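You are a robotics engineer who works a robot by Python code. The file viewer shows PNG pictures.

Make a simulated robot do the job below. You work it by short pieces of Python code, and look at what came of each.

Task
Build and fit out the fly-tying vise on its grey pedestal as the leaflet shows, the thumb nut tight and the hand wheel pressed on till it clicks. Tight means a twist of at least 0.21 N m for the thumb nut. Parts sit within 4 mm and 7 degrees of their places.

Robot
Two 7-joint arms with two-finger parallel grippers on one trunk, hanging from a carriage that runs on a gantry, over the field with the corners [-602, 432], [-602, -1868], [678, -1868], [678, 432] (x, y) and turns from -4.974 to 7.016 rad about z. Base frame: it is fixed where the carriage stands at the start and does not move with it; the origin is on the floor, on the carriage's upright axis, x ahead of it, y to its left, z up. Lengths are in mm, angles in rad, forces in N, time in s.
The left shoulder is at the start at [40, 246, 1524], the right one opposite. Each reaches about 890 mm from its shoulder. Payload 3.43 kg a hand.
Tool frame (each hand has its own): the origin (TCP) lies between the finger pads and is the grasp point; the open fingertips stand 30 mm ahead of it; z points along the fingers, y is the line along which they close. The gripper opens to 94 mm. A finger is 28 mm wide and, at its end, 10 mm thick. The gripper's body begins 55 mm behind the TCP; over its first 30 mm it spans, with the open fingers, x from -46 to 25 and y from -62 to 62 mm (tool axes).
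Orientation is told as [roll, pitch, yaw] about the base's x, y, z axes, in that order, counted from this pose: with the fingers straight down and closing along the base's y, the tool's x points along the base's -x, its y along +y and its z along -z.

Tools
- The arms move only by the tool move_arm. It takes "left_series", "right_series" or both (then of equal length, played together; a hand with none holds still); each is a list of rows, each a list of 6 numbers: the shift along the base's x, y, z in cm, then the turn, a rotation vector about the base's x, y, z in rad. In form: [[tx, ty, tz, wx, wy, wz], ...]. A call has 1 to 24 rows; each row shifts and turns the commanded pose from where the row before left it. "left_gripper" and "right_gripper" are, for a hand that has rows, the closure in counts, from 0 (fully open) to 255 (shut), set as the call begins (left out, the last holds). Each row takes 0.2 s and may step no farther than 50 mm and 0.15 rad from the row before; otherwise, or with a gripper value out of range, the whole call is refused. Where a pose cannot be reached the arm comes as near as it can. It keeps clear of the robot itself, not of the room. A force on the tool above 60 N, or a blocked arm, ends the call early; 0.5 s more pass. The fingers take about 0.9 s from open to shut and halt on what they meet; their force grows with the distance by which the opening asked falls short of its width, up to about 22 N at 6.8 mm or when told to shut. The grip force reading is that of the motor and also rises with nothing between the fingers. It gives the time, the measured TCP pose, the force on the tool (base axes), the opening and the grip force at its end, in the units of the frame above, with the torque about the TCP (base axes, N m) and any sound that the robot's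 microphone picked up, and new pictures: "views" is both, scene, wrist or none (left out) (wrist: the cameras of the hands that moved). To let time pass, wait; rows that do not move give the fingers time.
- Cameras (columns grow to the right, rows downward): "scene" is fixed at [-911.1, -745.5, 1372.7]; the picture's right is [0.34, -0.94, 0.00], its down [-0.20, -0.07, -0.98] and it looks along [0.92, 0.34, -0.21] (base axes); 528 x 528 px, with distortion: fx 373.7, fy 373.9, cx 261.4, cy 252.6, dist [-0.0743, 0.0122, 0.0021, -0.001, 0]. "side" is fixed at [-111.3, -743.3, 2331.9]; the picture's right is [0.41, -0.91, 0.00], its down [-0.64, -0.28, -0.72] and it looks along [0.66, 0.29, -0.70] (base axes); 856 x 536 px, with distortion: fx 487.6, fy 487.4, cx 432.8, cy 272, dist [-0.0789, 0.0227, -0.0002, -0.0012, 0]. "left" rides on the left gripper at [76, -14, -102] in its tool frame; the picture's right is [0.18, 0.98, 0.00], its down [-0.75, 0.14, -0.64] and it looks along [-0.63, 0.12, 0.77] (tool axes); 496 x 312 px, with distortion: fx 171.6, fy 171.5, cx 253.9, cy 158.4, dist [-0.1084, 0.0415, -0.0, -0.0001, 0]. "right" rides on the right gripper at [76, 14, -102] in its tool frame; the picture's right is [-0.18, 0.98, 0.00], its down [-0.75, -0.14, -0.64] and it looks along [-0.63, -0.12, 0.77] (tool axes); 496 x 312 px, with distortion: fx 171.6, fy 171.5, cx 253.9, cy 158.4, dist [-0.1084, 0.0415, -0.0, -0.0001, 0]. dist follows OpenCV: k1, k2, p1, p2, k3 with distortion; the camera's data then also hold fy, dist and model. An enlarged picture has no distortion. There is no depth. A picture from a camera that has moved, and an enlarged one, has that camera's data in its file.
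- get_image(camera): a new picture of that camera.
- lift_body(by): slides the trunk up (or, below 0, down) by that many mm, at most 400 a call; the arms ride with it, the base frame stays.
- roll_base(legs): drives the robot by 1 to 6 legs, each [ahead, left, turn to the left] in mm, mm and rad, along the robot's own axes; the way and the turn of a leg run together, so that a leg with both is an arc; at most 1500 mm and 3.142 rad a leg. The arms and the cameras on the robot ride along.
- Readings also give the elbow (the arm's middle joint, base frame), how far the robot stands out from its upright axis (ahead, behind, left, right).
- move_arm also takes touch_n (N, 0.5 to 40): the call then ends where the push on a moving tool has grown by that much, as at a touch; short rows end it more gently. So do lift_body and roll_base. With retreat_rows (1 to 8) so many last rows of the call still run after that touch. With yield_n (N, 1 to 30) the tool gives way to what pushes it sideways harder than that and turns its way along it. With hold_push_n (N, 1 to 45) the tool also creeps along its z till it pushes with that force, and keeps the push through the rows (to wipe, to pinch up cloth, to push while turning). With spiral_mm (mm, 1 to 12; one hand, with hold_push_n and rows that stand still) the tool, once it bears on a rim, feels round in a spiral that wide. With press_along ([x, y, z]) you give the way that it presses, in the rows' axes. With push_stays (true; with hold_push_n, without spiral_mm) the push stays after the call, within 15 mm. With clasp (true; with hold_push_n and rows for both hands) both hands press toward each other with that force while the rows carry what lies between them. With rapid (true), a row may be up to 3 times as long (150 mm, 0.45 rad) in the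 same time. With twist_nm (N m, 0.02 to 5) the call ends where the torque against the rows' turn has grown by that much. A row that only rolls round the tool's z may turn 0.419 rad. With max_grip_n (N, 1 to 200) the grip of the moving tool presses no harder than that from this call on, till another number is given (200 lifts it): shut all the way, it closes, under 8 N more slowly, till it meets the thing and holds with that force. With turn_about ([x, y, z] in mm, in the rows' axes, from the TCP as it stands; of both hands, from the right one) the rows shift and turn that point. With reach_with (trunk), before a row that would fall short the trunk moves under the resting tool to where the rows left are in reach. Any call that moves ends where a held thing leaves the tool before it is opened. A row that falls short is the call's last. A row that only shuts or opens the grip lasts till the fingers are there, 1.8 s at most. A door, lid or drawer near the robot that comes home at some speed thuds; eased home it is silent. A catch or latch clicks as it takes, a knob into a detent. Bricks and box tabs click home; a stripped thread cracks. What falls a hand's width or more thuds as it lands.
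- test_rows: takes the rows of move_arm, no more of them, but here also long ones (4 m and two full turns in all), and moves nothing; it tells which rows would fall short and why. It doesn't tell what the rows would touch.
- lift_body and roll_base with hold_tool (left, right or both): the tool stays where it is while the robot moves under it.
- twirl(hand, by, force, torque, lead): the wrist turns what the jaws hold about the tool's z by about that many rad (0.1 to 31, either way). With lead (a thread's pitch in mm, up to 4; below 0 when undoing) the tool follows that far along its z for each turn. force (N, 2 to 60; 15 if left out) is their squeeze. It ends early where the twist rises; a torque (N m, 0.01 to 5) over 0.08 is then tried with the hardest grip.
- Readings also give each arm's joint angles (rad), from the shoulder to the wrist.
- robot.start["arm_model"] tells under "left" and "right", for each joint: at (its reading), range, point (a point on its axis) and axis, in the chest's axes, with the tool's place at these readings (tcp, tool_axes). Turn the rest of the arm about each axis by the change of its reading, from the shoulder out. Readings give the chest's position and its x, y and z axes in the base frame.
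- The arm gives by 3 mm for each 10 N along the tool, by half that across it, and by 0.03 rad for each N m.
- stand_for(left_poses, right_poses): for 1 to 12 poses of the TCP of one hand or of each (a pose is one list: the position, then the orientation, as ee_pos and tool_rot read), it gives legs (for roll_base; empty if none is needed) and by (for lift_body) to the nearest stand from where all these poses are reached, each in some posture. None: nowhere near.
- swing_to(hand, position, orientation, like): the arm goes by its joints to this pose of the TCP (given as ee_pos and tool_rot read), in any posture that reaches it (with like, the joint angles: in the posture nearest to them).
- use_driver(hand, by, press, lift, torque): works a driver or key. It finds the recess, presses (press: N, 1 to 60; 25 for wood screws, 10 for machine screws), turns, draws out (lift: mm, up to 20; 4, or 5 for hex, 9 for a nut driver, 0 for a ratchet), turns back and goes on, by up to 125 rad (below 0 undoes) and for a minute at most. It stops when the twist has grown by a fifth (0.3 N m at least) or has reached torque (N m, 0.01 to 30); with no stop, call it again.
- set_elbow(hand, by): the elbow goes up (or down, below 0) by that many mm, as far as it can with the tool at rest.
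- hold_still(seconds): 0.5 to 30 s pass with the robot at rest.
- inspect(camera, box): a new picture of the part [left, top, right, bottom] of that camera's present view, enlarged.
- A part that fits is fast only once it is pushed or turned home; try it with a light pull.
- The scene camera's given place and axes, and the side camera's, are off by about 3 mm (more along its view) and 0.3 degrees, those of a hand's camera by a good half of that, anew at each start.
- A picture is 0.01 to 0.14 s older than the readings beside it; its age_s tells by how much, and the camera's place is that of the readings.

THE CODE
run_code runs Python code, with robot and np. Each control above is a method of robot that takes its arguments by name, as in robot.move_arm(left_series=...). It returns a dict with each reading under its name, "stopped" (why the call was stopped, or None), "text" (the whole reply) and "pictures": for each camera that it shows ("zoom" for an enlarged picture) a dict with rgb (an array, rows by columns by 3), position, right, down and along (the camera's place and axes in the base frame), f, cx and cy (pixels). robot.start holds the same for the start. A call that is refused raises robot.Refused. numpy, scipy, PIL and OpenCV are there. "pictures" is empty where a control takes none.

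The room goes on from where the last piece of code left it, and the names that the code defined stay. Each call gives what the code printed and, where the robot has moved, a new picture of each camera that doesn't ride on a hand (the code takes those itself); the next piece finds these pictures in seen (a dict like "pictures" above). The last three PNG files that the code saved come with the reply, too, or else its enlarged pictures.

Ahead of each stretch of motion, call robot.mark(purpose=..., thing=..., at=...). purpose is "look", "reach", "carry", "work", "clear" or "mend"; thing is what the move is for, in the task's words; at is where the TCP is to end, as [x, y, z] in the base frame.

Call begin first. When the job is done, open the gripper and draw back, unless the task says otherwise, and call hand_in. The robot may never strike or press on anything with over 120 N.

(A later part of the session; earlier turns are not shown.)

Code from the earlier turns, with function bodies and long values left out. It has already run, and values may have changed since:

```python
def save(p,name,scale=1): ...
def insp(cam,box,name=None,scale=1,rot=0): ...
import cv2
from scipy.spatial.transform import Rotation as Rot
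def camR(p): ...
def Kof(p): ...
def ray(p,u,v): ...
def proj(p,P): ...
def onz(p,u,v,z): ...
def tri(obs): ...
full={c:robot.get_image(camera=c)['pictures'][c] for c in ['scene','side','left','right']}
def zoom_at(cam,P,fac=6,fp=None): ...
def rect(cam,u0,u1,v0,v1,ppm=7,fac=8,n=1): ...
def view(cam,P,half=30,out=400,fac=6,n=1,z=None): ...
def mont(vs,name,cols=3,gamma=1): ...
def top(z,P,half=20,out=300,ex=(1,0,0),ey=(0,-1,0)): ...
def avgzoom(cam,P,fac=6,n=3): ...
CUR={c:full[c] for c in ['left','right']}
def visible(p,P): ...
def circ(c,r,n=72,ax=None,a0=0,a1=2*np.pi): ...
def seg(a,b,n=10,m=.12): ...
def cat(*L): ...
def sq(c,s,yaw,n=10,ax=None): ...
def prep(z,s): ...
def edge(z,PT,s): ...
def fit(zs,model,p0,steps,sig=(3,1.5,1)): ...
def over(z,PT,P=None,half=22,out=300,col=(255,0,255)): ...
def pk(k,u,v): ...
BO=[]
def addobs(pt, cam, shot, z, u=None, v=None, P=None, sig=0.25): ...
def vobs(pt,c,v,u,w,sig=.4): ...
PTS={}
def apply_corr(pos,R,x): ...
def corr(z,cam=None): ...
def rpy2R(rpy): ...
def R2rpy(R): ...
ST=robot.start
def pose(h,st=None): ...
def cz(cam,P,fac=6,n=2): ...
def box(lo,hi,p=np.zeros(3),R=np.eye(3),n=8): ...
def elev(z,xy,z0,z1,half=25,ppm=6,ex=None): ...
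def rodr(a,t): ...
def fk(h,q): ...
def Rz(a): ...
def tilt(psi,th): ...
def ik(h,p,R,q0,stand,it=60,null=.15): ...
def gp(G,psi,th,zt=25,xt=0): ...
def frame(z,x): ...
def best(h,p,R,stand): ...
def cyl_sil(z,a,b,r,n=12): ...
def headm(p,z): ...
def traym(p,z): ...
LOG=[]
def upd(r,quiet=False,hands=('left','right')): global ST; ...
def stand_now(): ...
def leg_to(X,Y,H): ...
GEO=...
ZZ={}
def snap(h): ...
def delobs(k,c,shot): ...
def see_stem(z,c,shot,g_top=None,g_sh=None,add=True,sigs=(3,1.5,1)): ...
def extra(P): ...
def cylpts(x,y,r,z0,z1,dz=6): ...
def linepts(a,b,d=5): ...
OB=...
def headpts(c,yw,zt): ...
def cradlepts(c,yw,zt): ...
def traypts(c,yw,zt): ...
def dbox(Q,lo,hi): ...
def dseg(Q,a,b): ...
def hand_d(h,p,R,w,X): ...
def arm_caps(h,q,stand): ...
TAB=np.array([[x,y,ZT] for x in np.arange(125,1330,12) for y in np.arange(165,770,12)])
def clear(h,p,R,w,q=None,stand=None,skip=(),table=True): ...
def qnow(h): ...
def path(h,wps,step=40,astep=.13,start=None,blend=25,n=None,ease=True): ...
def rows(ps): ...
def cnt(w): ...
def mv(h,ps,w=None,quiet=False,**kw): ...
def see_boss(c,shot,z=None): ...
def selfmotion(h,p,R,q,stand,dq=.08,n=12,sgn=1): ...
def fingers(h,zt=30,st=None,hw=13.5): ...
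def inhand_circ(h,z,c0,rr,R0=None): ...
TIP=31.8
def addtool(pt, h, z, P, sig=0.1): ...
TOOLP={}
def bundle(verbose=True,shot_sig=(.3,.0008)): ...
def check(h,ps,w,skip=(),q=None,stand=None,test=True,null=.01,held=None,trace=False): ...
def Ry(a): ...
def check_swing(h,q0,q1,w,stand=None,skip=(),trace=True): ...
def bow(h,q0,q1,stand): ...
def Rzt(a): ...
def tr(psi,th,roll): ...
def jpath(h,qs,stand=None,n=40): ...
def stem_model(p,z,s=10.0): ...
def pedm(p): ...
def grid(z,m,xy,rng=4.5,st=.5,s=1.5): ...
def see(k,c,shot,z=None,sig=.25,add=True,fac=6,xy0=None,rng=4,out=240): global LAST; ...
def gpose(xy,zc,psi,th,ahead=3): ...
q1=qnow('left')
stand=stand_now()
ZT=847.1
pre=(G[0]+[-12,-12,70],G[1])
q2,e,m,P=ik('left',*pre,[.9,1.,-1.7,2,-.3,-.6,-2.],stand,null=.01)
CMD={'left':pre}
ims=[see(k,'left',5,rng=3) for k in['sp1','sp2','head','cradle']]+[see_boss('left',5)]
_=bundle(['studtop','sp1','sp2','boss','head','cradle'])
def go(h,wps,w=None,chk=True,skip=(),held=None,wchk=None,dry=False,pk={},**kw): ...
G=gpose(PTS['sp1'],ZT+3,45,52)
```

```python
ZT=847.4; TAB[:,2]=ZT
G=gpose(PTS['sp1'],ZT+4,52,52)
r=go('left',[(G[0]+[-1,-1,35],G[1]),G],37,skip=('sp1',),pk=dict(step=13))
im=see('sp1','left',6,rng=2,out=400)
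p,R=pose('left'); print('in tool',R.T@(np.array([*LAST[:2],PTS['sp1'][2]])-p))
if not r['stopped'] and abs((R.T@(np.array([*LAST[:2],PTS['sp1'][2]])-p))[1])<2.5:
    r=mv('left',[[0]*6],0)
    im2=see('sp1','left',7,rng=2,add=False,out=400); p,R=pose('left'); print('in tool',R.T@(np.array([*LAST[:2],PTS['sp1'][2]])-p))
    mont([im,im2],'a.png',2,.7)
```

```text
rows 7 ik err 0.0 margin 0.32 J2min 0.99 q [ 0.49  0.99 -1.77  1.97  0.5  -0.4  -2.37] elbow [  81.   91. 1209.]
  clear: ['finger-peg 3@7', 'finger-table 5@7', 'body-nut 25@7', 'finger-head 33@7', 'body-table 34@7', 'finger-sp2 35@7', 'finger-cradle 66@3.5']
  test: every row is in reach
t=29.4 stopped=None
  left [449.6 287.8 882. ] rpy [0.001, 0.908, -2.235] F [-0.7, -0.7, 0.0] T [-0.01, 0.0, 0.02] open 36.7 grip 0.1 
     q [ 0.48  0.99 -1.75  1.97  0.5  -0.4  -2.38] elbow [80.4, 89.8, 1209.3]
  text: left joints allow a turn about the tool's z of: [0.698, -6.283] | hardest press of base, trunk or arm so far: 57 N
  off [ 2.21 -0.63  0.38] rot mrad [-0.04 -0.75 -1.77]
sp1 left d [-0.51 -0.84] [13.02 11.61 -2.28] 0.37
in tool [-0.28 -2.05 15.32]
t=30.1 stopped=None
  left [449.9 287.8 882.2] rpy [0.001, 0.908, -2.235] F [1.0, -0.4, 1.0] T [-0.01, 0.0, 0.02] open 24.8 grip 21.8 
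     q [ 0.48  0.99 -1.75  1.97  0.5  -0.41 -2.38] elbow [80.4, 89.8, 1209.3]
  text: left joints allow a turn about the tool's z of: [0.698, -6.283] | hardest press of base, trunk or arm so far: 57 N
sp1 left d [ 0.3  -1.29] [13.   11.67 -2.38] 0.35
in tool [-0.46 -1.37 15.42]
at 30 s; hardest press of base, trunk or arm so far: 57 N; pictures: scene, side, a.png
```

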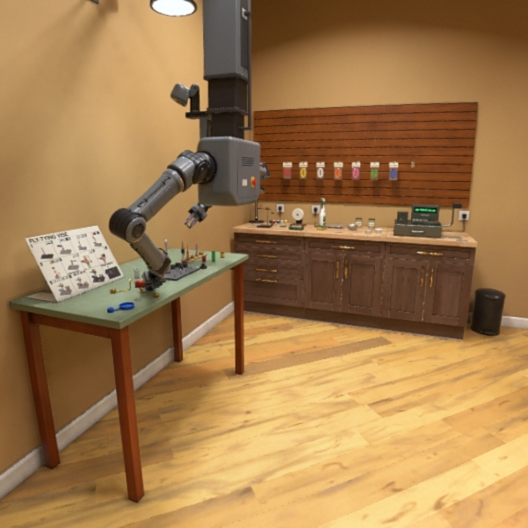

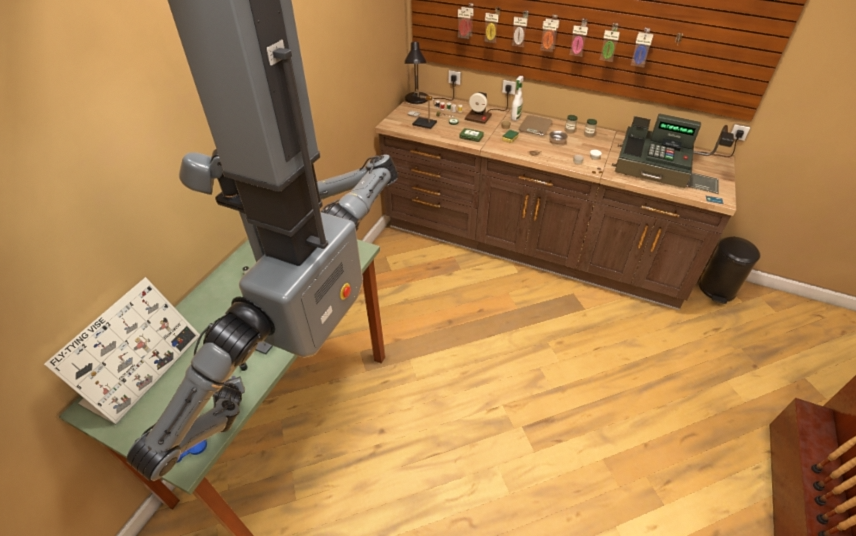

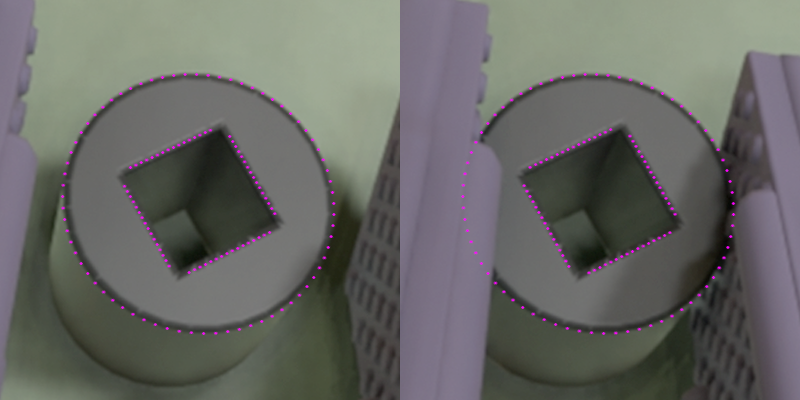

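```python
p,R=pose('left'); P=p+R@[0,0,22]; z=cz('left',P,3.5)
mont([over(z,fingers('left',TIP),P=P,half=32,out=800)],'a.png',1,.7)
print(ST['left_opening'])
```

```text
24.8
at 30 s; hardest press of base, trunk or arm so far: 57 N; pictures: a.png
```

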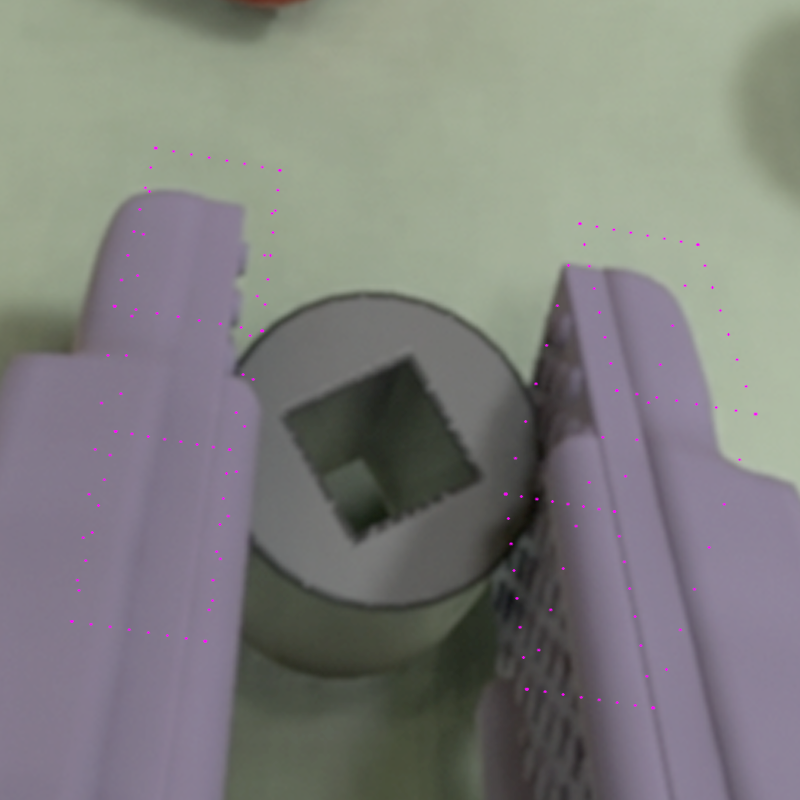

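```python
r=robot.get_image(camera='left'); print([k for k in r.keys()]); print(r['text'])
p,R=pose('left')
for nm,zz in(('now',r['pictures']['left']),('zoom',z)):
    nom=zz.get('nom',(zz['position'],camR(zz))); print(nm,R.T@(nom[0]-p),(nom[1]@R).round(4).tolist())
p0,R0_=pose('left',robot.start); print(R0_.T@(full['left']['position']-p0),(camR(full['left'])@R0_).round(4).tolist())
for key in[('sp1','left',5),('sp1','left',6),('sp1','left',7)]:
    nom=ZZ[key]['nom']; print(key,nom[0])
print(LOG[-1]['left_ee_pos'],LOG[-2]['left_ee_pos'])
```

```text
['stopped', 'text', 'taken', 'pictures']
taken
now [  73.95  -15.69 -102.74] [[0.185, 0.9827, 0.0009], [-0.7525, 0.1422, -0.6431], [-0.6321, 0.1183, 0.7658]]
zoom [  73.95  -15.69 -102.74] [[0.185, 0.9827, 0.0009], [-0.7525, 0.1422, -0.6431], [-0.6321, 0.1183, 0.7658]]
[  78.1   -14.3  -102.03] [[0.1849, 0.9828, 0.0012], [-0.7529, 0.1424, -0.6425], [-0.6316, 0.1179, 0.7663]]
('sp1', 'left', 5) [ 399.8  263.1 1073.4]
('sp1', 'left', 6) [ 415.2  269.5 1003.5]
('sp1', 'left', 7) [ 415.6  269.6 1003.7]
[449.9, 287.8, 882.2] [449.6, 287.8, 882.0]
at 30 s; hardest press of base, trunk or arm so far: 57 N; pictures: none, as the robot has not moved
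```

```python
STS=[robot.start]+LOG
def match(h,pos,Rc):
    best=None
    for st in STS:
        p,R=pose(h,st); c=R.T@(pos-p); e=np.linalg.norm(c-[76,-14 if h=='left' else 14,-102])+100*np.linalg.norm((Rc@R)[2]-[-.632,.118 if h=='left' else -.118,.766])
        if best is None or e<best[0]: best=(e,st)
    return best[1]
for h in['left','right']:
    shots={}
    for b in BO:
        if b[1]==h and b[2]!='T': shots[b[2]]=(b[3],b[4])
    for k,zz in ZZ.items():
        if k[1]==h: shots[k[2]]=zz['nom']
    for s_,(pos,Rc) in sorted(shots.items()):
        for i,st in enumerate(STS):
            p,R=pose(h,st); d=pos-p-R@[76,-14 if h=='left' else 14,-102]
            if np.linalg.norm(d)<4.5: print(h,s_,'log',i,'t',st['clock'],'base',d,'tool',R.T@d,(Rc@R)[0].round(4).tolist(),(Rc@R)[2].round(4).tolist())
```

```text
left 0 log 0 t 0.0 base [-2.1  -0.3   0.03] tool [ 2.1  -0.3  -0.03] [0.1849, 0.9828, 0.0012] [-0.6316, 0.1179, 0.7663]
left 1 log 1 t 5.5 base [-0.74  0.61 -0.02] tool [-0.61  0.74  0.02] [0.1874, 0.9823, -0.0009] [-0.6295, 0.1208, 0.7676]
left 2 log 2 t 7.5 base [-1.29 -0.11  0.68] tool [ 0.11  1.29 -0.68] [0.1836, 0.983, 0.0007] [-0.6314, 0.1173, 0.7665]
left 2 log 3 t 8.8 base [-1.24 -0.09  1.08] tool [ 0.09  1.24 -1.08] [0.1855, 0.9826, 0.0007] [-0.6312, 0.1186, 0.7665]
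left 2 log 4 t 10.8 base [-1.24 -0.09  1.18] tool [ 0.09  1.24 -1.18] [0.1855, 0.9826, 0.0007] [-0.6312, 0.1186, 0.7665]
left 2 log 5 t 11.9 base [-0.44 -0.79  0.48] tool [ 0.79  0.44 -0.48] [0.1855, 0.9826, 0.0007] [-0.6312, 0.1186, 0.7665]
left 2 log 6 t 13.1 base [-0.29 -0.71  0.48] tool [ 0.71  0.29 -0.48] [0.1836, 0.983, 0.0007] [-0.6314, 0.1173, 0.7665]
left 2 log 7 t 14.8 base [-0.29 -0.81  0.38] tool [ 0.81  0.29 -0.38] [0.1836, 0.983, 0.0007] [-0.6314, 0.1173, 0.7665]
left 2 log 8 t 16.3 base [-0.29 -0.71  0.48] tool [ 0.71  0.29 -0.48] [0.1836, 0.983, 0.0007] [-0.6314, 0.1173, 0.7665]
left 2 log 9 t 21.7 base [-0.19 -0.81  0.38] tool [ 0.81  0.19 -0.38] [0.1836, 0.983, 0.0007] [-0.6314, 0.1173, 0.7665]
left 5 log 10 t 27.5 base [-0.77 -0.23  0.25] tool [-0.24 -0.38 -0.71] [0.1851, 0.9827, -0.0005] [-0.6309, 0.1192, 0.7666]
left 6 log 11 t 29.4 base [-2.57 -0.51 -1.16] tool [-2.14 -1.7  -0.85] [0.1848, 0.9828, 0.0006] [-0.6317, 0.1183, 0.7661]
left 6 log 12 t 30.1 base [-2.87 -0.51 -1.36] tool [-2.41 -1.94 -0.87] [0.1848, 0.9828, 0.0006] [-0.6317, 0.1183, 0.7661]
left 7 log 11 t 29.4 base [-2.17 -0.41 -0.96] tool [-1.78 -1.45 -0.72] [0.185, 0.9827, 0.0009] [-0.6321, 0.1183, 0.7658]
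left 7 log 12 t 30.1 base [-2.47 -0.41 -1.16] tool [-2.05 -1.69 -0.74] [0.185, 0.9827, 0.0009] [-0.6321, 0.1183, 0.7658]
right 0 log 0 t 0.0 base [-0.1   0.4  -1.51] tool [0.1  0.4  1.51] [-0.1852, 0.9827, 0.0017] [-0.6307, -0.1202, 0.7667]
right 1 log 1 t 5.5 base [-0.44 -1.61  0.5 ] tool [ 1.61  0.44 -0.49] [-0.1829, 0.9831, 0.0021] [-0.6329, -0.1194, 0.765]
right 2 log 3 t 8.8 base [ 1.06 -1.42 -0.17] tool [ 1.42 -1.06  0.18] [-0.1832, 0.9831, 0.001] [-0.6294, -0.1181, 0.768]
right 3 log 5 t 11.9 base [-0.06 -0.23 -0.34] tool [0.23 0.06 0.34] [-0.1834, 0.983, 0.0003] [-0.6315, -0.1181, 0.7663]
right 3 log 6 t 13.1 base [-0.52 -0.4   0.28] tool [ 0.39  0.52 -0.28] [-0.1854, 0.9827, 0.0018] [-0.629, -0.1201, 0.7681]
right 3 log 7 t 14.8 base [ 0.18 -0.9   0.12] tool [ 0.9  -0.18 -0.12] [-0.1854, 0.9827, 0.0014] [-0.6305, -0.1201, 0.7668]
right 4 log 9 t 21.7 base [ 2.06 -0.75 -0.53] tool [ 0.5   1.63 -1.48] [-0.1854, 0.9827, -0.0013] [-0.6303, -0.1179, 0.7673]
right 4 log 10 t 27.5 base [ 1.98 -0.71 -0.33] tool [ 0.42  1.43 -1.53] [-0.1843, 0.9829, -0.0024] [-0.6316, -0.1165, 0.7665]
right 4 log 11 t 29.4 base [ 2.08 -0.71 -0.33] tool [ 0.47  1.47 -1.61] [-0.1843, 0.9829, -0.0024] [-0.6316, -0.1165, 0.7665]
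right 4 log 12 t 30.1 base [ 2.08 -0.71 -0.33] tool [ 0.47  1.47 -1.61] [-0.1843, 0.9829, -0.0024] [-0.6316, -0.1165, 0.7665]
at 30 s; hardest press of base, trunk or arm so far: 57 N; pictures: none, as the robot has not moved
```

```python
C0={'left':np.array([76,-14,-102.]),'right':np.array([76,14,-102.])}
def ortho(M): U,_,Vt=np.linalg.svd(M); return U@Vt
def _rc(s):
    al=np.array([-76,s*14.2,92.2]); al/=np.linalg.norm(al); rt=np.array([s*.1849,.9828,0]); rt-=al*(al@rt); rt/=np.linalg.norm(rt); return np.array([rt,np.cross(al,rt),al])
RC={'left':_rc(1),'right':_rc(-1)}; print(RC['left'].round(4).tolist())
def tcp_of(z):
    h=z['cam']; pos,Rn=z['nom']; R=Rn.T@RC[h]; return pos-R@C0[h],R
def intool(z):
    """the same picture with its camera given in the tool frame"""
    h=z['cam']; w=dict(z); w['nom']=(C0[h],RC[h]); return corr(w,h)
def fingersT(w,zt=None,hw=13.5):
    zt=zt or TIP; w=w/2; return cat(box([-hw,w,5],[hw,w+10,zt]),box([-hw,-w-10,5],[hw,-w,zt]))
BO[:]=[b for b in BO if b[0]!='T_ring']; TOOLP.clear()
def addtool(pt,z,Pt,sig=.1):
    h=z['cam']; w=intool(z); d=np.array(Pt)-w['position']; d/=np.linalg.norm(d)
    BO[:]=[b for b in BO if b[0]!=pt]; BO.append((pt,h,'T',C0[h],RC[h],camR(w)@d,sig)); PTS[pt]=np.array(Pt,float); TOOLP[pt]=PTS[pt].copy()
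zT=intool(z); im1=over(zT,fingersT(24.8),P=[0,0,22],half=32,out=600)
pc,Rc=tcp_of(z); Xs=np.array([*LAST[:2],PTS['sp1'][2]]); tS=Rc.T@(Xs-pc); print('spacer top in tool',tS)
snap('right'); pr,Rr=tcp_of(corr(CUR['right'],'right')); zr=cz('right',pr+Rr@[0,0,22],3.5); zrT=intool(zr)
m=lambda q:cat(circ([q[0],q[1],25.],11.1),circ([q[0],q[1],25.],5.35)); q,s=fit(zrT,m,[0.5,0],[.5,.5],sig=(4,2,1)); print('ring in tool',q,s)
mont([im1,over(zrT,cat(fingersT(19.4),m(q)),P=[0,0,22],half=32,out=600)],'a.png',2,.6)
```

```text
[[0.1844, 0.9829, 0.0006], [-0.753, 0.1417, -0.6425], [-0.6316, 0.118, 0.7662]]
spacer top in tool [ 1.67  0.28 16.21]
ring in tool [ 0.84 -0.1 ] 0.3283214945372207
at 30 s; hardest press of base, trunk or arm so far: 57 N; pictures: a.png
```

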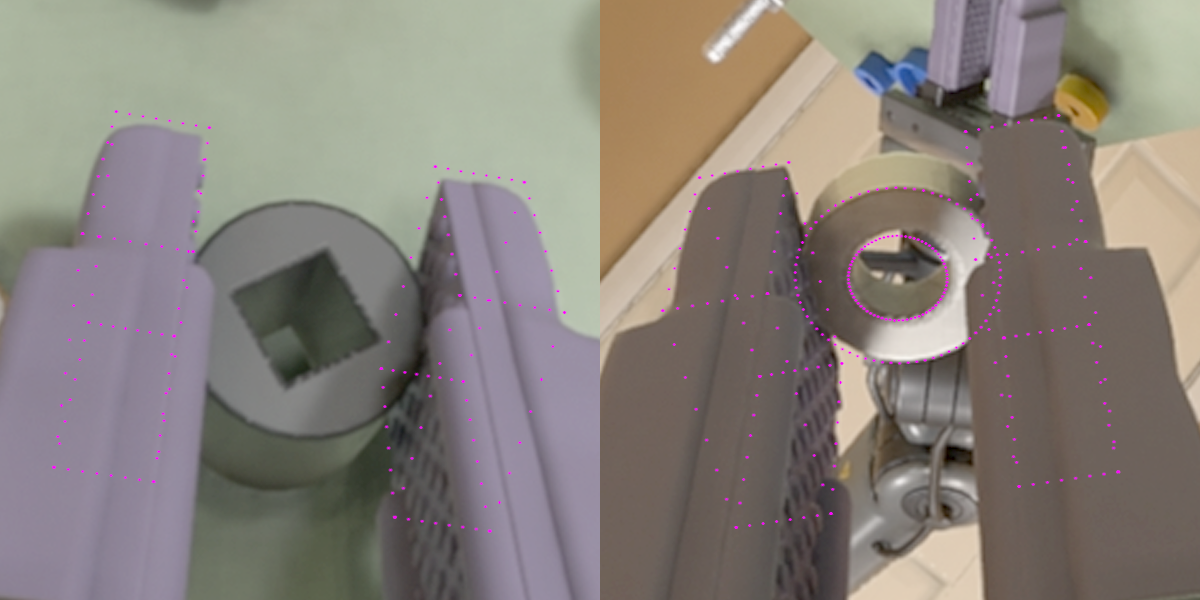

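```python
addtool('T_ring',zr,[q[0],q[1],25.]); addtool('T_sp1',z,tS)
sh=bundle(['studtop','sp1'],shot_sig=(.8,.001))
D={('left',0):(-2.1,-.3,.03),('left',1):(-.74,.61,0),('left',2):(-1.24,-.09,1.08),('left',5):(-.77,-.23,.25),('left',6):(-2.57,-.51,-1.16),('right',0):(-.1,.4,-1.51),('right',1):(-.44,-1.61,.5),('right',2):(1.06,-1.42,-.17),('right',4):(2.06,-.75,-.53)}
for k,x in sh.items():
    Rn=[b[4] for b in BO if (b[1],b[2])==k][0]; print(k,'fit shift',Rn.T@x[:3],'reading-cam',-np.array(D[k]))
```

```text
left [-0.79  0.54 -1.14] [1.13 0.74 1.16] sd [0.33 0.55 0.84] [1.41 1.15 1.1 ]
right [ 1.46 -0.75 -2.61] [ 0.19 -1.55 -0.38] sd [0.32 0.58 0.7 ] [0.97 1.04 0.94]
sp1 [455.79 299.22 872.16] sd [0.36 0.38 0.73] sc0:0.2 si0:0.0 le0:0.1 ri0:0.0 le1:0.1 le5:0.1 le6:0.0
studtop [ 698.04  371.64 1046.6 ] sd [0.49 0.42 0.71] sc0:0.6 si0:0.3 ri0:0.6 ri1:0.0 ri4:0.1
('left', 0) fit shift [ 0.52 -0.14  0.3 ] reading-cam [ 2.1   0.3  -0.03]
('left', 1) fit shift [ 0.2  -0.47  0.51] reading-cam [ 0.74 -0.61 -0.  ]
('left', 2) fit shift [ 0.33 -0.45 -0.59] reading-cam [ 1.24  0.09 -1.08]
('left', 5) fit shift [-0.15 -0.88 -0.41] reading-cam [ 0.77  0.23 -0.25]
('left', 6) fit shift [0.19 0.19 0.1 ] reading-cam [2.57 0.51 1.16]
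('right', 0) fit shift [-0.81 -0.14  0.8 ] reading-cam [ 0.1  -0.4   1.51]
('right', 1) fit shift [-0.    0.36 -0.59] reading-cam [ 0.44  1.61 -0.5 ]
('right', 2) fit shift [-0.54  0.59  0.02] reading-cam [-1.06  1.42  0.17]
('right', 4) fit shift [0.07 0.76 0.14] reading-cam [-2.06  0.75  0.53]
at 30 s; hardest press of base, trunk or arm so far: 57 N; pictures: none, as the robot has not moved
```

```python
_=bundle(['studtop','shoulder','boss'],shot_sig=(.5,.001)); S=PTS['studtop'][:2].copy(); SYAW=-0.3
ZSH=PTS['studtop'][2]-20.5; ZSTUD=PTS['studtop'][2]
def grasped(k,h,shot,z=None,xy0=None):
    """in-hand frame of a part that still stands upright on the table"""
    im=see(k,h,shot,z=z,rng=2.5,add=False,out=400,xy0=xy0); zz=ZZ[k,h,shot]; pc,Rc=tcp_of(zz)
    t=Rc.T@(np.array([*LAST[:2],PTS[k][2]])-pc); Rp=Rc.T@Rz(np.radians(LAST[4]) if len(LAST)>4 else 0); print('in tool',t); return (t,Rp),im
H,im=grasped('sp1','left',7,z=corr(z))
def place(H,xy,ztop,yaw):
    R=Rz(np.radians(yaw))@H[1].T; return np.array([xy[0],xy[1],ztop])-R@H[0],R
OB.pop('sp1',None)
def heldcyl(H,r,hh): return cylpts(0,0,r,-hh,0)@H[1].T+H[0]
c0=CMD['left']; T1=place(H,S,ZSTUD+25+6,SYAW)
robot.mark(purpose='carry',thing='first black spacer',at=place(H,S,PTS['boss'][2]+25,SYAW)[0].tolist())
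r=go('left',[(c0[0]+[0,0,45],c0[1]),(T1[0]+[-70,-25,22],T1[1]),(T1[0]+[0,0,18],T1[1]),T1],held=heldcyl(H,13,25),pk=dict(step=36,blend=18))
P=np.array([*S,ZSTUD+5]); zr=cz('right',P); zl=cz('left',P+[0,0,15],4); zc=cz('scene',P)
mont([view(None,P,35,400,z=zr),view(None,P+[0,0,15],30,400,z=zl),view(None,P,35,400,z=zc)],'a.png',3,.7)
```

```text
left [-0.74  0.6  -1.17] [1.19 1.05 0.97] sd [0.32 0.48 0.71] [1.36 1.08 1.04]
right [ 1.43 -0.74 -2.64] [ 0.06 -1.59 -0.6 ] sd [0.29 0.48 0.57] [0.96 0.99 0.91]
boss [698.09 371.59 870.8 ] sd [0.4  0.33 0.6 ] sc0:0.1 ri0:0.5 ri1:0.3 ri2:0.3 ri4:0.0 le5:0.2
shoulder [ 698.03  371.62 1026.28] sd [0.41 0.35 0.63] sc0:0.2 si0:0.4 ri0:0.2 ri1:0.1
studtop [ 698.1   371.53 1046.63] sd [0.4  0.33 0.59] sc0:0.6 si0:0.3 ri0:0.7 ri1:0.1 ri4:0.1
sp1 left d [ 0.6  -0.58] [12.79 11.49 -2.78] 0.35
in tool [ 1.96  0.07 16.83]
rows 12 ik err 0.0 margin 0.17 J2min 0.39 q [ 0.74  0.4  -1.4   2.1  -0.24 -1.22 -1.9 ] elbow [ 244.  222. 1164.]
  clear: ['finger-table 4@0', 'finger-peg 7@0', 'held-stem 11@12', 'finger-stem 14@12', 'held-peg 16@0', 'body-nut 25@0', 'finger-head 32@0']
  test: every row is in reach
t=32.9 stopped=None
  left [ 689.6  359.8 1086.7] rpy [0.002, 0.905, -2.19] F [-0.2, 0.2, -0.6] T [0.0, 0.02, 0.0] open 24.8 grip 22.1 
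     q [ 0.75  0.4  -1.4   2.1  -0.25 -1.22 -1.89] elbow [245.8, 223.9, 1167.7]
  text: left joints allow a turn about the tool's z of: [2.967, -3.142] | hardest press of base, trunk or arm so far: 57 N
  off [-0.01 -0.01  0.25] rot mrad [-1.93  1.18  0.51]
at 33 s; hardest press of base, trunk or arm so far: 57 N; pictures: scene, side, a.png
```

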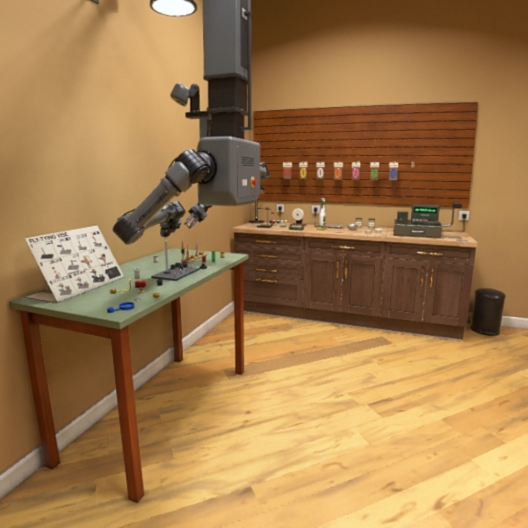

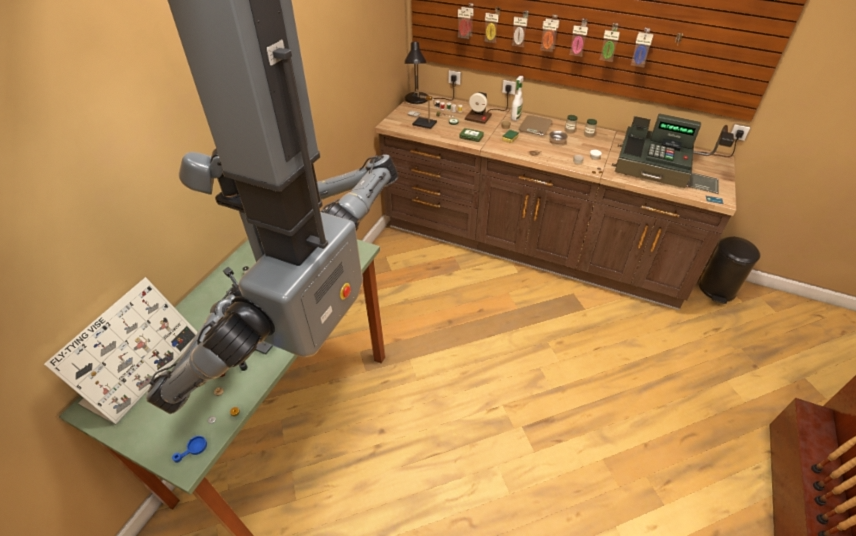

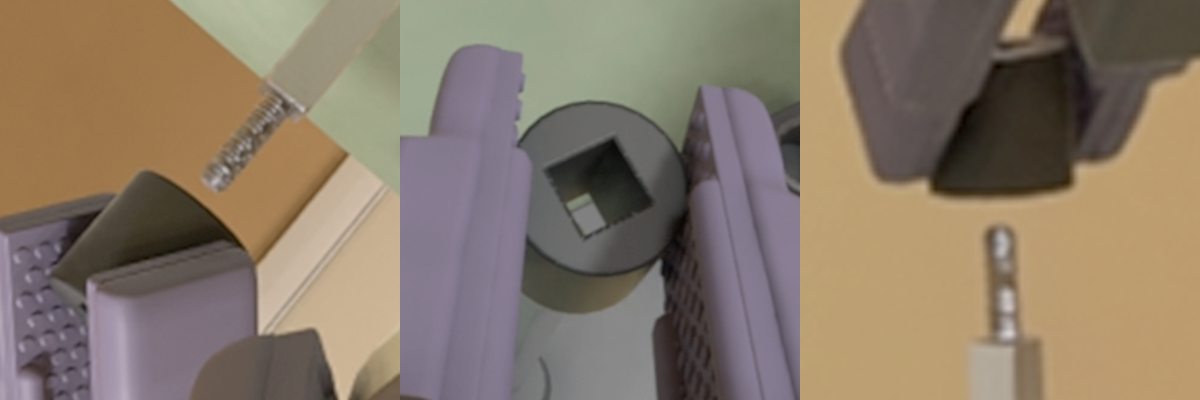

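```python
T2=place(H,S,ZSH+2+25,SYAW)
r=go('left',[T2],chk=False,pk=dict(step=8))
def in_hole(H,hh,h='left',R_=13,shot=None,out=500,zstud=None):
    """held part's top face and the stud's top in one picture; returns the offset of the stud from the hole (base x, y) and the yaw error"""
    snap(h); pc,Rc=tcp_of(corr(CUR[h],h)); X=pc+Rc@H[0]; z=cz(h,X,6,3); Rp=Rc@H[1]; ax=(Rp[:,0],Rp[:,1])
    m=lambda p:cat(circ(X+p[0]*ax[0]+p[1]*ax[1],R_,ax=ax),sq(X+p[0]*ax[0]+p[1]*ax[1],p[3],np.radians(p[2]),20,ax=ax))
    p,s=fit(z,m,[0,0,0,11.4],[.3,.3,1,.1],sig=(3,1.5)); Xt=X+p[0]*ax[0]+p[1]*ax[1]
    yaw=np.degrees(np.arctan2(Rp[1,0],Rp[0,0]))+p[2]; zs=ZSTUD if zstud is None else zstud
    m2=lambda q:circ([q[0],q[1],zs],2.05,36); q=grid(z,m2,S,2,.25,2.5); q,s2=fit(z,m2,q,[.2,.2],sig=(2.5,1.5))
    Xb=Xt-Rp[:,2]*hh
    print('slip',p,'top',Xt,'yaw %.2f'%yaw,'lean',np.degrees(Rp[:2,2]),'| stud',q,'score %.2f %.2f'%(s,s2),'| stud - hole',q-Xb[:2])
    return q-Xb[:2],yaw,over(z,cat(m(p),m2(q)),P=Xt,half=18,out=out),z,Xt
d,yw,im,zl,Xt=in_hole(H,25)
P=np.array([*S,ZSH]); zr=cz('right',P); zc=cz('scene',P)
mont([im,elev(zr,S,ZSH-25,ZSH+35,25,8),elev(zc,S,ZSH-25,ZSH+35,25,8)],'a.png',3,.8)
```

```text
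t=34.2 stopped=None
  left [ 690.3  360.2 1063.3] rpy [0.004, 0.905, -2.19] F [0.6, 0.6, -0.1] T [0.02, 0.0, 0.01] open 24.8 grip 22.3 
     q [ 0.83  0.41 -1.54  2.06 -0.11 -1.17 -1.89] elbow [240.2, 238.6, 1182.3]
  text: left joints allow a turn about the tool's z of: [2.967, -3.142] | hardest press of base, trunk or arm so far: 57 N
  off [0.69 0.39 1.35] rot mrad [-2.65  0.17 -1.06]
slip [-0.09 -0.24  0.27 11.65] top [ 696.81  371.71 1053.22] yaw -0.03 lean [-0.04  0.01] | stud [697.42 372.66] score 0.35 0.65 | stud - hole [0.59 0.95]
at 34 s; hardest press of base, trunk or arm so far: 57 N; pictures: scene, side, a.png
```

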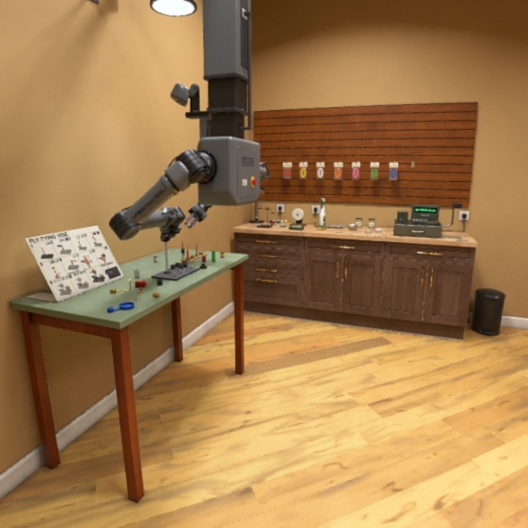

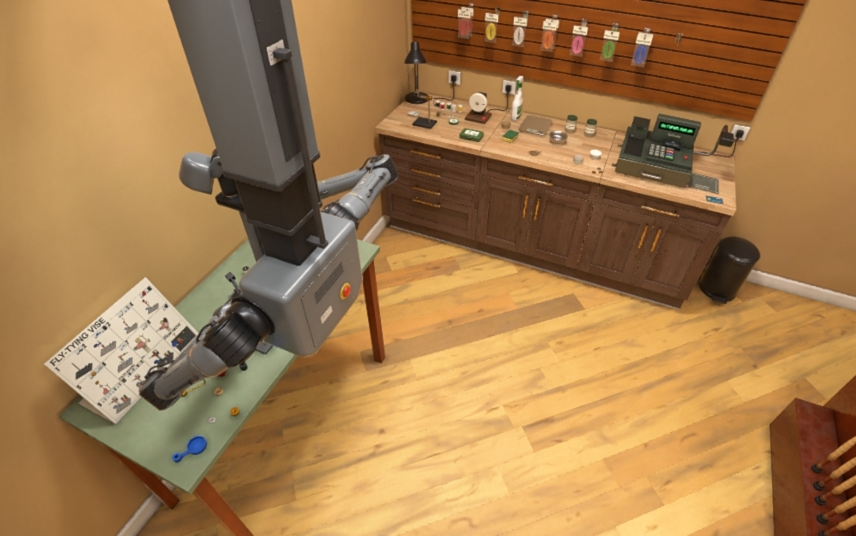

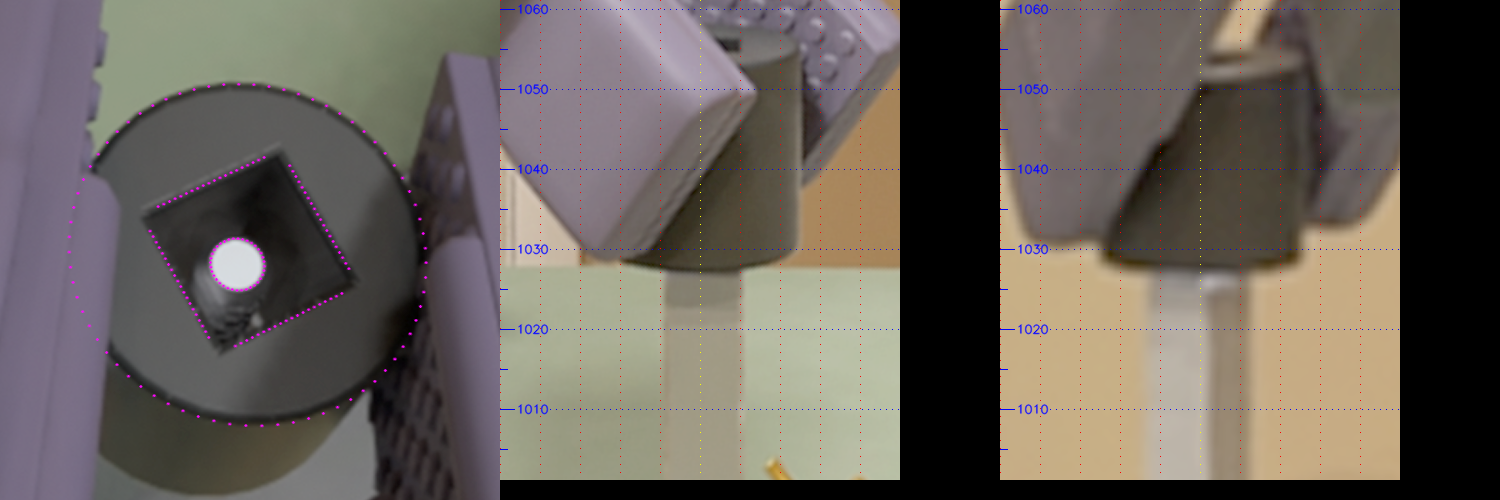

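```python
def rel(h,steps,w=None,**kw):
    """small straight steps in mm from the commanded pose"""
    rs=[[s[0]/10,s[1]/10,s[2]/10]+(list(s[3:]) if len(s)>3 else [0,0,0]) for s in steps]; rs=[[float(a) for a in x] for x in rs]
    r=mv(h,rs,w,**kw); p,R=CMD[h]
    if r['stopped']: CMD[h]=best_pose(h)
    else:
        for x in rs: p=p+10*np.array(x[:3]); R=Rot.from_rotvec(x[3:]).as_matrix()@R
        CMD[h]=(p,R)
    return r
def best_pose(h):
    pc,Rc=tcp_of(snap(h)); p,R=pose(h); return .65*pc+.35*p,ortho(Rc+R)
r=rel('left',[[.55,.85,-.4]]+[[0,0,-1]]*4+[[0,0,-2]]*3,touch_n=5)
print(best_pose('left')[0]-CMD['left'][0])
```

```text
t=36.3 stopped=None
  left [ 690.3  360.6 1051.2] rpy [0.004, 0.905, -2.19] F [0.1, 0.7, -0.6] T [-0.01, -0.02, -0.01] open 24.8 grip 22.3 
     q [ 0.85  0.41 -1.6   2.04 -0.04 -1.15 -1.9 ] elbow [240.3, 237.8, 1187.0]
  text: left joints allow a turn about the tool's z of: [2.967, -3.142] | hardest press of base, trunk or arm so far: 57 N
[-0.9   0.25 -0.67]
at 36 s; hardest press of base, trunk or arm so far: 57 N; pictures: scene, side
```

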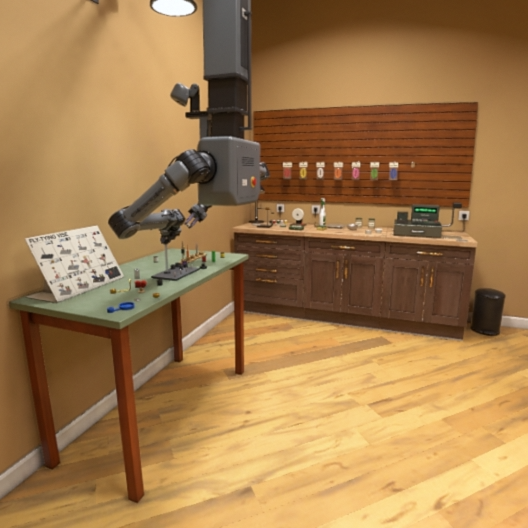

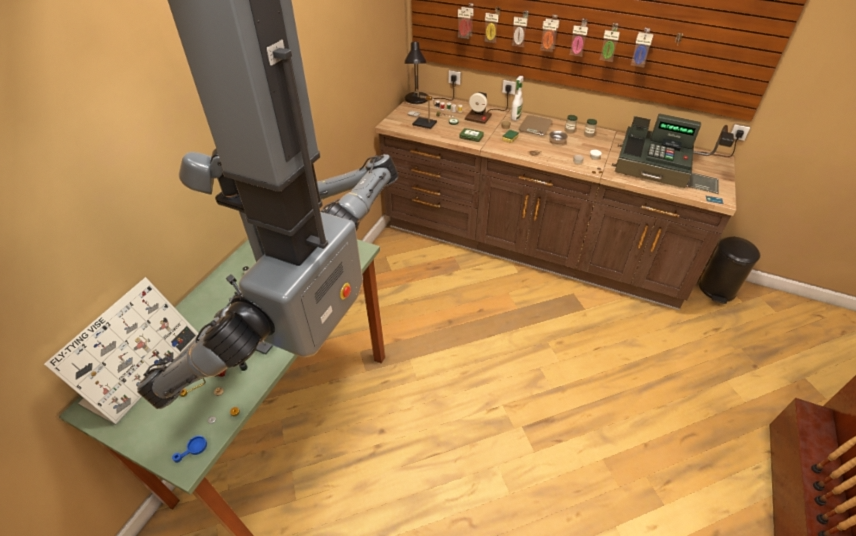

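```python
def slide(h,H,zbot_seat,hh,w,over_=1.5,tn=7,skip=('stem',)):
    p,R=CMD[h]; zb=(p+R@H[0])[2]-hh; D=zb-zbot_seat
    check(h,path(h,[(p-[0,0,D],R)],start=CMD[h]),w,null=0,test=False)
    n=int(min(17,np.ceil((D-3)/5))); st=[[0,0,-(D-3)/n]]*n+[[0,0,-(3+over_)/5]]*5
    r=rel(h,st,touch_n=tn); p,R=best_pose(h); print('bottom at',(p+R@H[0])[2]-hh,'seat',zbot_seat); return r
r=slide('left',H,PTS['boss'][2],25,24.8)
P=np.array([*S,885.]); zr=cz('right',P); zc=cz('scene',P)
mont([elev(zr,S,850,915,35,7),elev(zc,S,850,915,35,7),cv2.resize(snap('left')['rgb'],None,fx=1.2,fy=1.2)],'a.png',3,.8)
```

```text
rows 5 ik err 0.0 margin 0.47 J2min 0.29 q [ 0.85  0.29 -1.97  1.66  0.37 -0.88 -1.97] elbow [ 277.  239. 1170.]
  clear: ['finger-stem 6@5', 'finger-ped 17@5', 'body-pin1 19@5', 'cam-stem 25@5', 'finger-table 27@5', 'body-pin2 35@5', 'body-stem 36@3']
t=44.0 stopped=stopped in row 22 (left hand): the force on the tool changed by as much as was asked; the commanded pose now lies on the row's line, as far along as the tool got
  left [691.4 360.6 906.5] rpy [0.004, 0.905, -2.19] F [-1.0, 0.5, 0.1] T [0.02, -0.03, 0.03] open 24.8 grip 22.3 
     q [ 0.84  0.3  -1.96  1.66  0.37 -0.88 -1.98] elbow [278.5, 237.2, 1166.6]
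  text: left joints allow a turn about the tool's z of: [2.094, -4.014] | hardest press of base, trunk or arm so far: 57 N | stopped in row 22 (left hand): the force on the tool changed by as much as was asked; the commanded pose now lies on the row's line, as far along as the tool got
bottom at 871.4800922808804 seat 870.8009407861933
Traceback (most recent call last):
  File "code57", line 8, in <module>
    mont([elev(zr,S,850,915,35,7),elev(zc,S,850,915,35,7),cv2.resize(snap('left')['rgb'],None,fx=1.2,fy=1.2)],'a.png',3,.8)
          ~~~~^^^^^^^^^^^^^^^^^^^
  File "code16", line 12, in elev
    im[y,50::6]=(0,0,255)
    ~~^^^^^^^^^
IndexError: index 455 is out of bounds for axis 0 with size 455
at 44 s; hardest press of base, trunk or arm so far: 57 N; pictures: scene, side, 604_zoom.png, 605_zoom.png, 606_zoom.png
```

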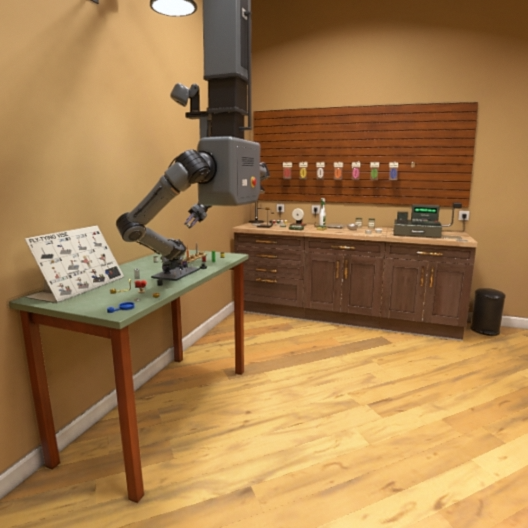

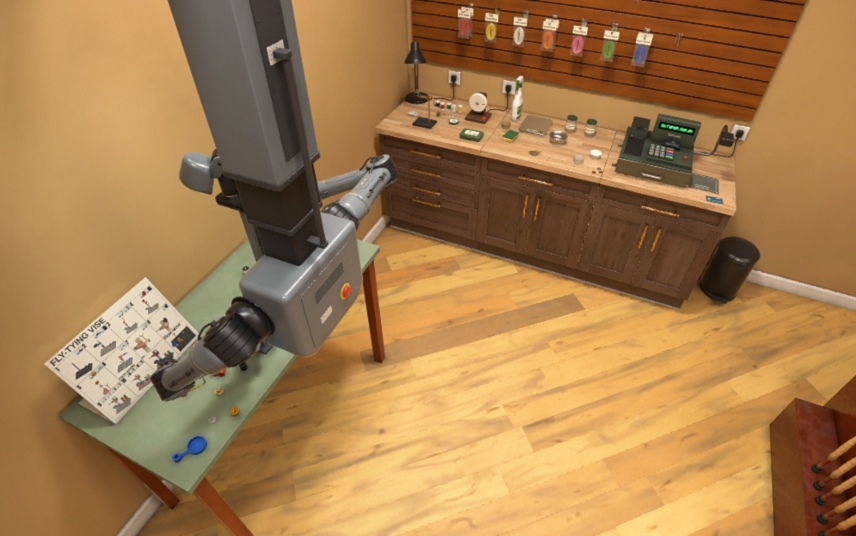

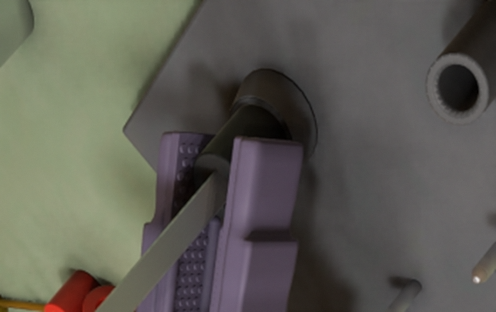

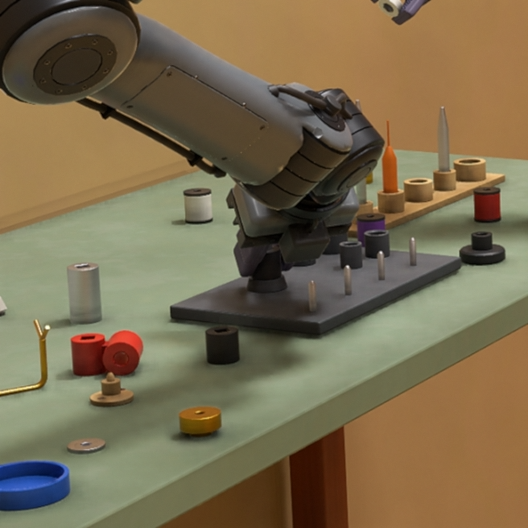

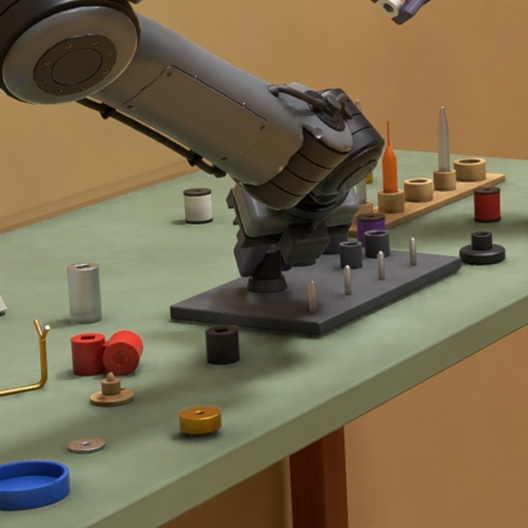

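```python
def elev(z,xy,z0,z1,half=25,ppm=6,ex=None):
    o=z['position']; a=np.array([xy[0]-o[0],xy[1]-o[1],0]); a/=np.linalg.norm(a); r=np.array([a[1],-a[0],0]) if ex is None else np.array(ex,float)
    w=int(2*half*ppm); h=int((z1-z0)*ppm)
    uu,vv=np.meshgrid((np.arange(w)-w/2)/ppm,z1-np.arange(h)/ppm)
    Q=np.array([xy[0],xy[1],0])+uu[...,None]*r+vv[...,None]*np.array([0,0,1.])
    q=proj(z,Q.reshape(-1,3)).reshape(h,w,2).astype(np.float32)
    im=cv2.remap(z['rgb'],q[...,0],q[...,1],cv2.INTER_CUBIC); im=(255*(im/255.)**.7).astype(np.uint8)
    for zz in range(int(np.ceil(z0/5)*5),int(z1),5):
        y=min(int((z1-zz)*ppm),h-1); cv2.line(im,(0,y),(14 if zz%10==0 else 7,y),(0,0,255),1)
        if zz%10==0:
            cv2.putText(im,str(zz),(16,y+4),cv2.FONT_HERSHEY_SIMPLEX,.4,(0,0,255),1,cv2.LINE_AA); im[y,50::6]=(0,0,255)
    for xx in range(-int(half//5)*5,int(half),5): im[::8,min(int(w/2+xx*ppm),w-1)]=(255,0,0) if xx else (255,255,0)
    return im
OB['stem']=np.vstack([cylpts(*S,6.5,860,1026),cylpts(*S,3,1026,1047),cylpts(*S,16,858,871)]); OB['stack']=cylpts(*S,13,871,896)
def hd(psi): return np.array([np.cos(np.radians(psi)),np.sin(np.radians(psi)),0])
UP=np.array([0,0,1.])
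c0=CMD['left']; G=gpose(PTS['tray'],ZT+2.5,155.5,52,1.5); pre=(G[0]+UP*45-hd(155.5)*5,G[1])
wp=[(c0[0]-hd(54)*30+UP*22,c0[1]),(c0[0]-hd(54)*75+UP*70,tilt(58,52)),([420,300,1010],tilt(105,52)),(pre[0]+[40,0,35],tilt(150,52)),pre]
ps=path('left',wp,start=c0,step=42,astep=.14); q=check('left',ps,40,null=0,trace=True)
ps2=path('left',[G],start=pre); q=check('left',ps2,40,q=q,null=0,test=False,skip=('tray',))
Ht=(G[1].T@(PTS['tray']-G[0]),G[1].T@Rz(np.radians(-24.5))); T1=place(Ht,S,ZSTUD+16+6,179.7)
heldT=traypts([0,0],0,0)@Ht[1].T+Ht[0]
wp=[(G[0]+UP*50,G[1]),([270,290,1010],tilt(125,52)),([480,340,1090],tilt(60,52)),(T1[0]+[-40,0,22],tilt(5,52)),(T1[0]+[0,0,16],T1[1]),T1]
ps3=path('left',wp,start=G,step=42,astep=.145); q=check('left',ps3,26,q=q,null=0,test=False,skip=('tray',),held=heldT,trace=True)
ps4=path('left',[place(Ht,S,896+16,179.7)],start=T1); q=check('left',ps4,26,q=q,null=0,test=False,skip=('tray',))
```

```text
0 [ 0.84  0.3  -1.96  1.66  0.37 -0.88 -1.98] [ 275.  238. 1169.] 0.0
    2 [ 0.9   0.38 -2.06  1.9   0.57 -1.03 -2.1 ] [ 249.  243. 1185.] 0.0
    4 [ 1.06  0.25 -2.42  2.05  1.4  -1.29 -2.43] [ 282.  277. 1216.] 0.0
    6 [ 1.44  0.25 -2.57  2.23  0.4  -1.61 -1.07] [ 278.  323. 1328.] 12.0
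    8 [ 1.42  0.45 -2.57  2.31  0.36 -1.74 -0.97] [ 216.  303. 1326.] 0.4
    10 [ 1.37  0.61 -2.57  2.31  0.4  -1.82 -0.9 ] [ 166.  274. 1316.] 0.1
    12 [ 1.3   0.77 -2.55  2.27  0.51 -1.85 -0.89] [ 123.  236. 1305.] 0.0
    14 [ 1.17  0.95 -2.43  2.19  0.68 -1.84 -0.99] [  84.  185. 1292.] 0.0
    16 [ 0.96  1.02 -2.26  2.03  0.86 -1.77 -1.15] [  72.  149. 1269.] 0.0
rows 16 ik err 129.3 margin 0.00 J2min 0.04 q [ 0.96  1.02 -2.26  2.03  0.86 -1.77 -1.15] elbow [  72.  149. 1269.]
  clear: ['finger-stem 6@0', 'finger-stack 6@0.5', 'finger-ped 17@0', 'body-pin1 20@0', 'cam-stem 24@0', 'finger-table 28@0', 'finger-pin2 33@1']
  test: every row is in reach
rows 3 ik err 0.0 margin 0.24 J2min 0.96 q [ 0.77  0.96 -2.12  1.86  0.94 -1.69 -1.24] elbow [  85.  137. 1232.]
  clear: ['finger-table 4@3', 'body-table 32@3', 'body-washer 55@3', 'wrist-nut 79@3', 'body-nut 85@3', 'finger-washer 85@3']
    0 [ 0.77  0.96 -2.12  1.86  0.94 -1.69 -1.24] [  85.  137. 1232.] 0.0
    2 [ 1.07  1.02 -2.36  2.09  0.8  -1.75 -1.11] [  70.  158. 1285.] 0.0
    4 [ 1.36  0.99 -2.57  2.28  0.38 -1.71 -0.84] [  73.  186. 1331.] 1.0
    6 [ 1.5   0.96 -2.57  2.4  -0.05 -1.65 -0.63] [  79.  203. 1358.] 0.2
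    8 [ 1.61  0.83 -2.57  2.45 -0.35 -1.57 -0.46] [ 110.  240. 1382.] 0.3
    10 [ 1.75  0.57 -2.57  2.48 -0.72 -1.45 -0.09] [ 179.  292. 1424.] 2.3
    12 [ 1.89 -0.38 -2.57  2.5  -1.47 -1.34  1.43] [ 490.  298. 1470.] 183.6
    14 [ 2.09 -0.4  -2.57  2.45 -1.47 -1.74  2.34] [ 495.  275. 1528.] 508.3
    16 [ 2.13 -0.4  -2.57  2.32 -1.47 -2.01  2.22] [ 495.  270. 1538.] 540.8
    18 [ 2.1  -0.4  -2.57  2.1  -1.47 -2.01  2.39] [ 495.  275. 1529.] 621.8
    20 [ 2.   -0.4  -2.57  1.84 -1.47 -2.01  2.47] [ 495.  287. 1500.] 699.4
    22 [ 1.81 -0.4  -2.57  1.59 -1.47 -2.01  2.49] [ 495.  300. 1445.] 756.2
rows 22 ik err 756.2 margin 0.00 J2min -0.40 q [ 1.81 -0.4  -2.57  1.59 -1.47 -2.01  2.49] elbow [ 495.  300. 1445.]
  clear: ['finger-table 3@0', 'held-stem 11@22', 'finger-stem 13@22', 'body-table 32@0', 'held-washer 54@0', 'body-washer 55@0', 'wrist-nut 79@0']
rows 5 ik err 795.4 margin 0.00 J2min -0.40 q [ 1.04 -0.4  -2.57  0.89 -1.47 -2.01  2.31] elbow [ 495.  248. 1221.]
  clear: ['finger-stack 3@5', 'wrist-pin1 3@5', 'finger-stem 7@1.5', 'j5-stem 8@3.5', 'wrist-stem 29@2.5', 'wrist-ped 29@5', 'cam-stem 29@5']
at 44 s; hardest press of base, trunk or arm so far: 57 N; pictures: scene, side
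```

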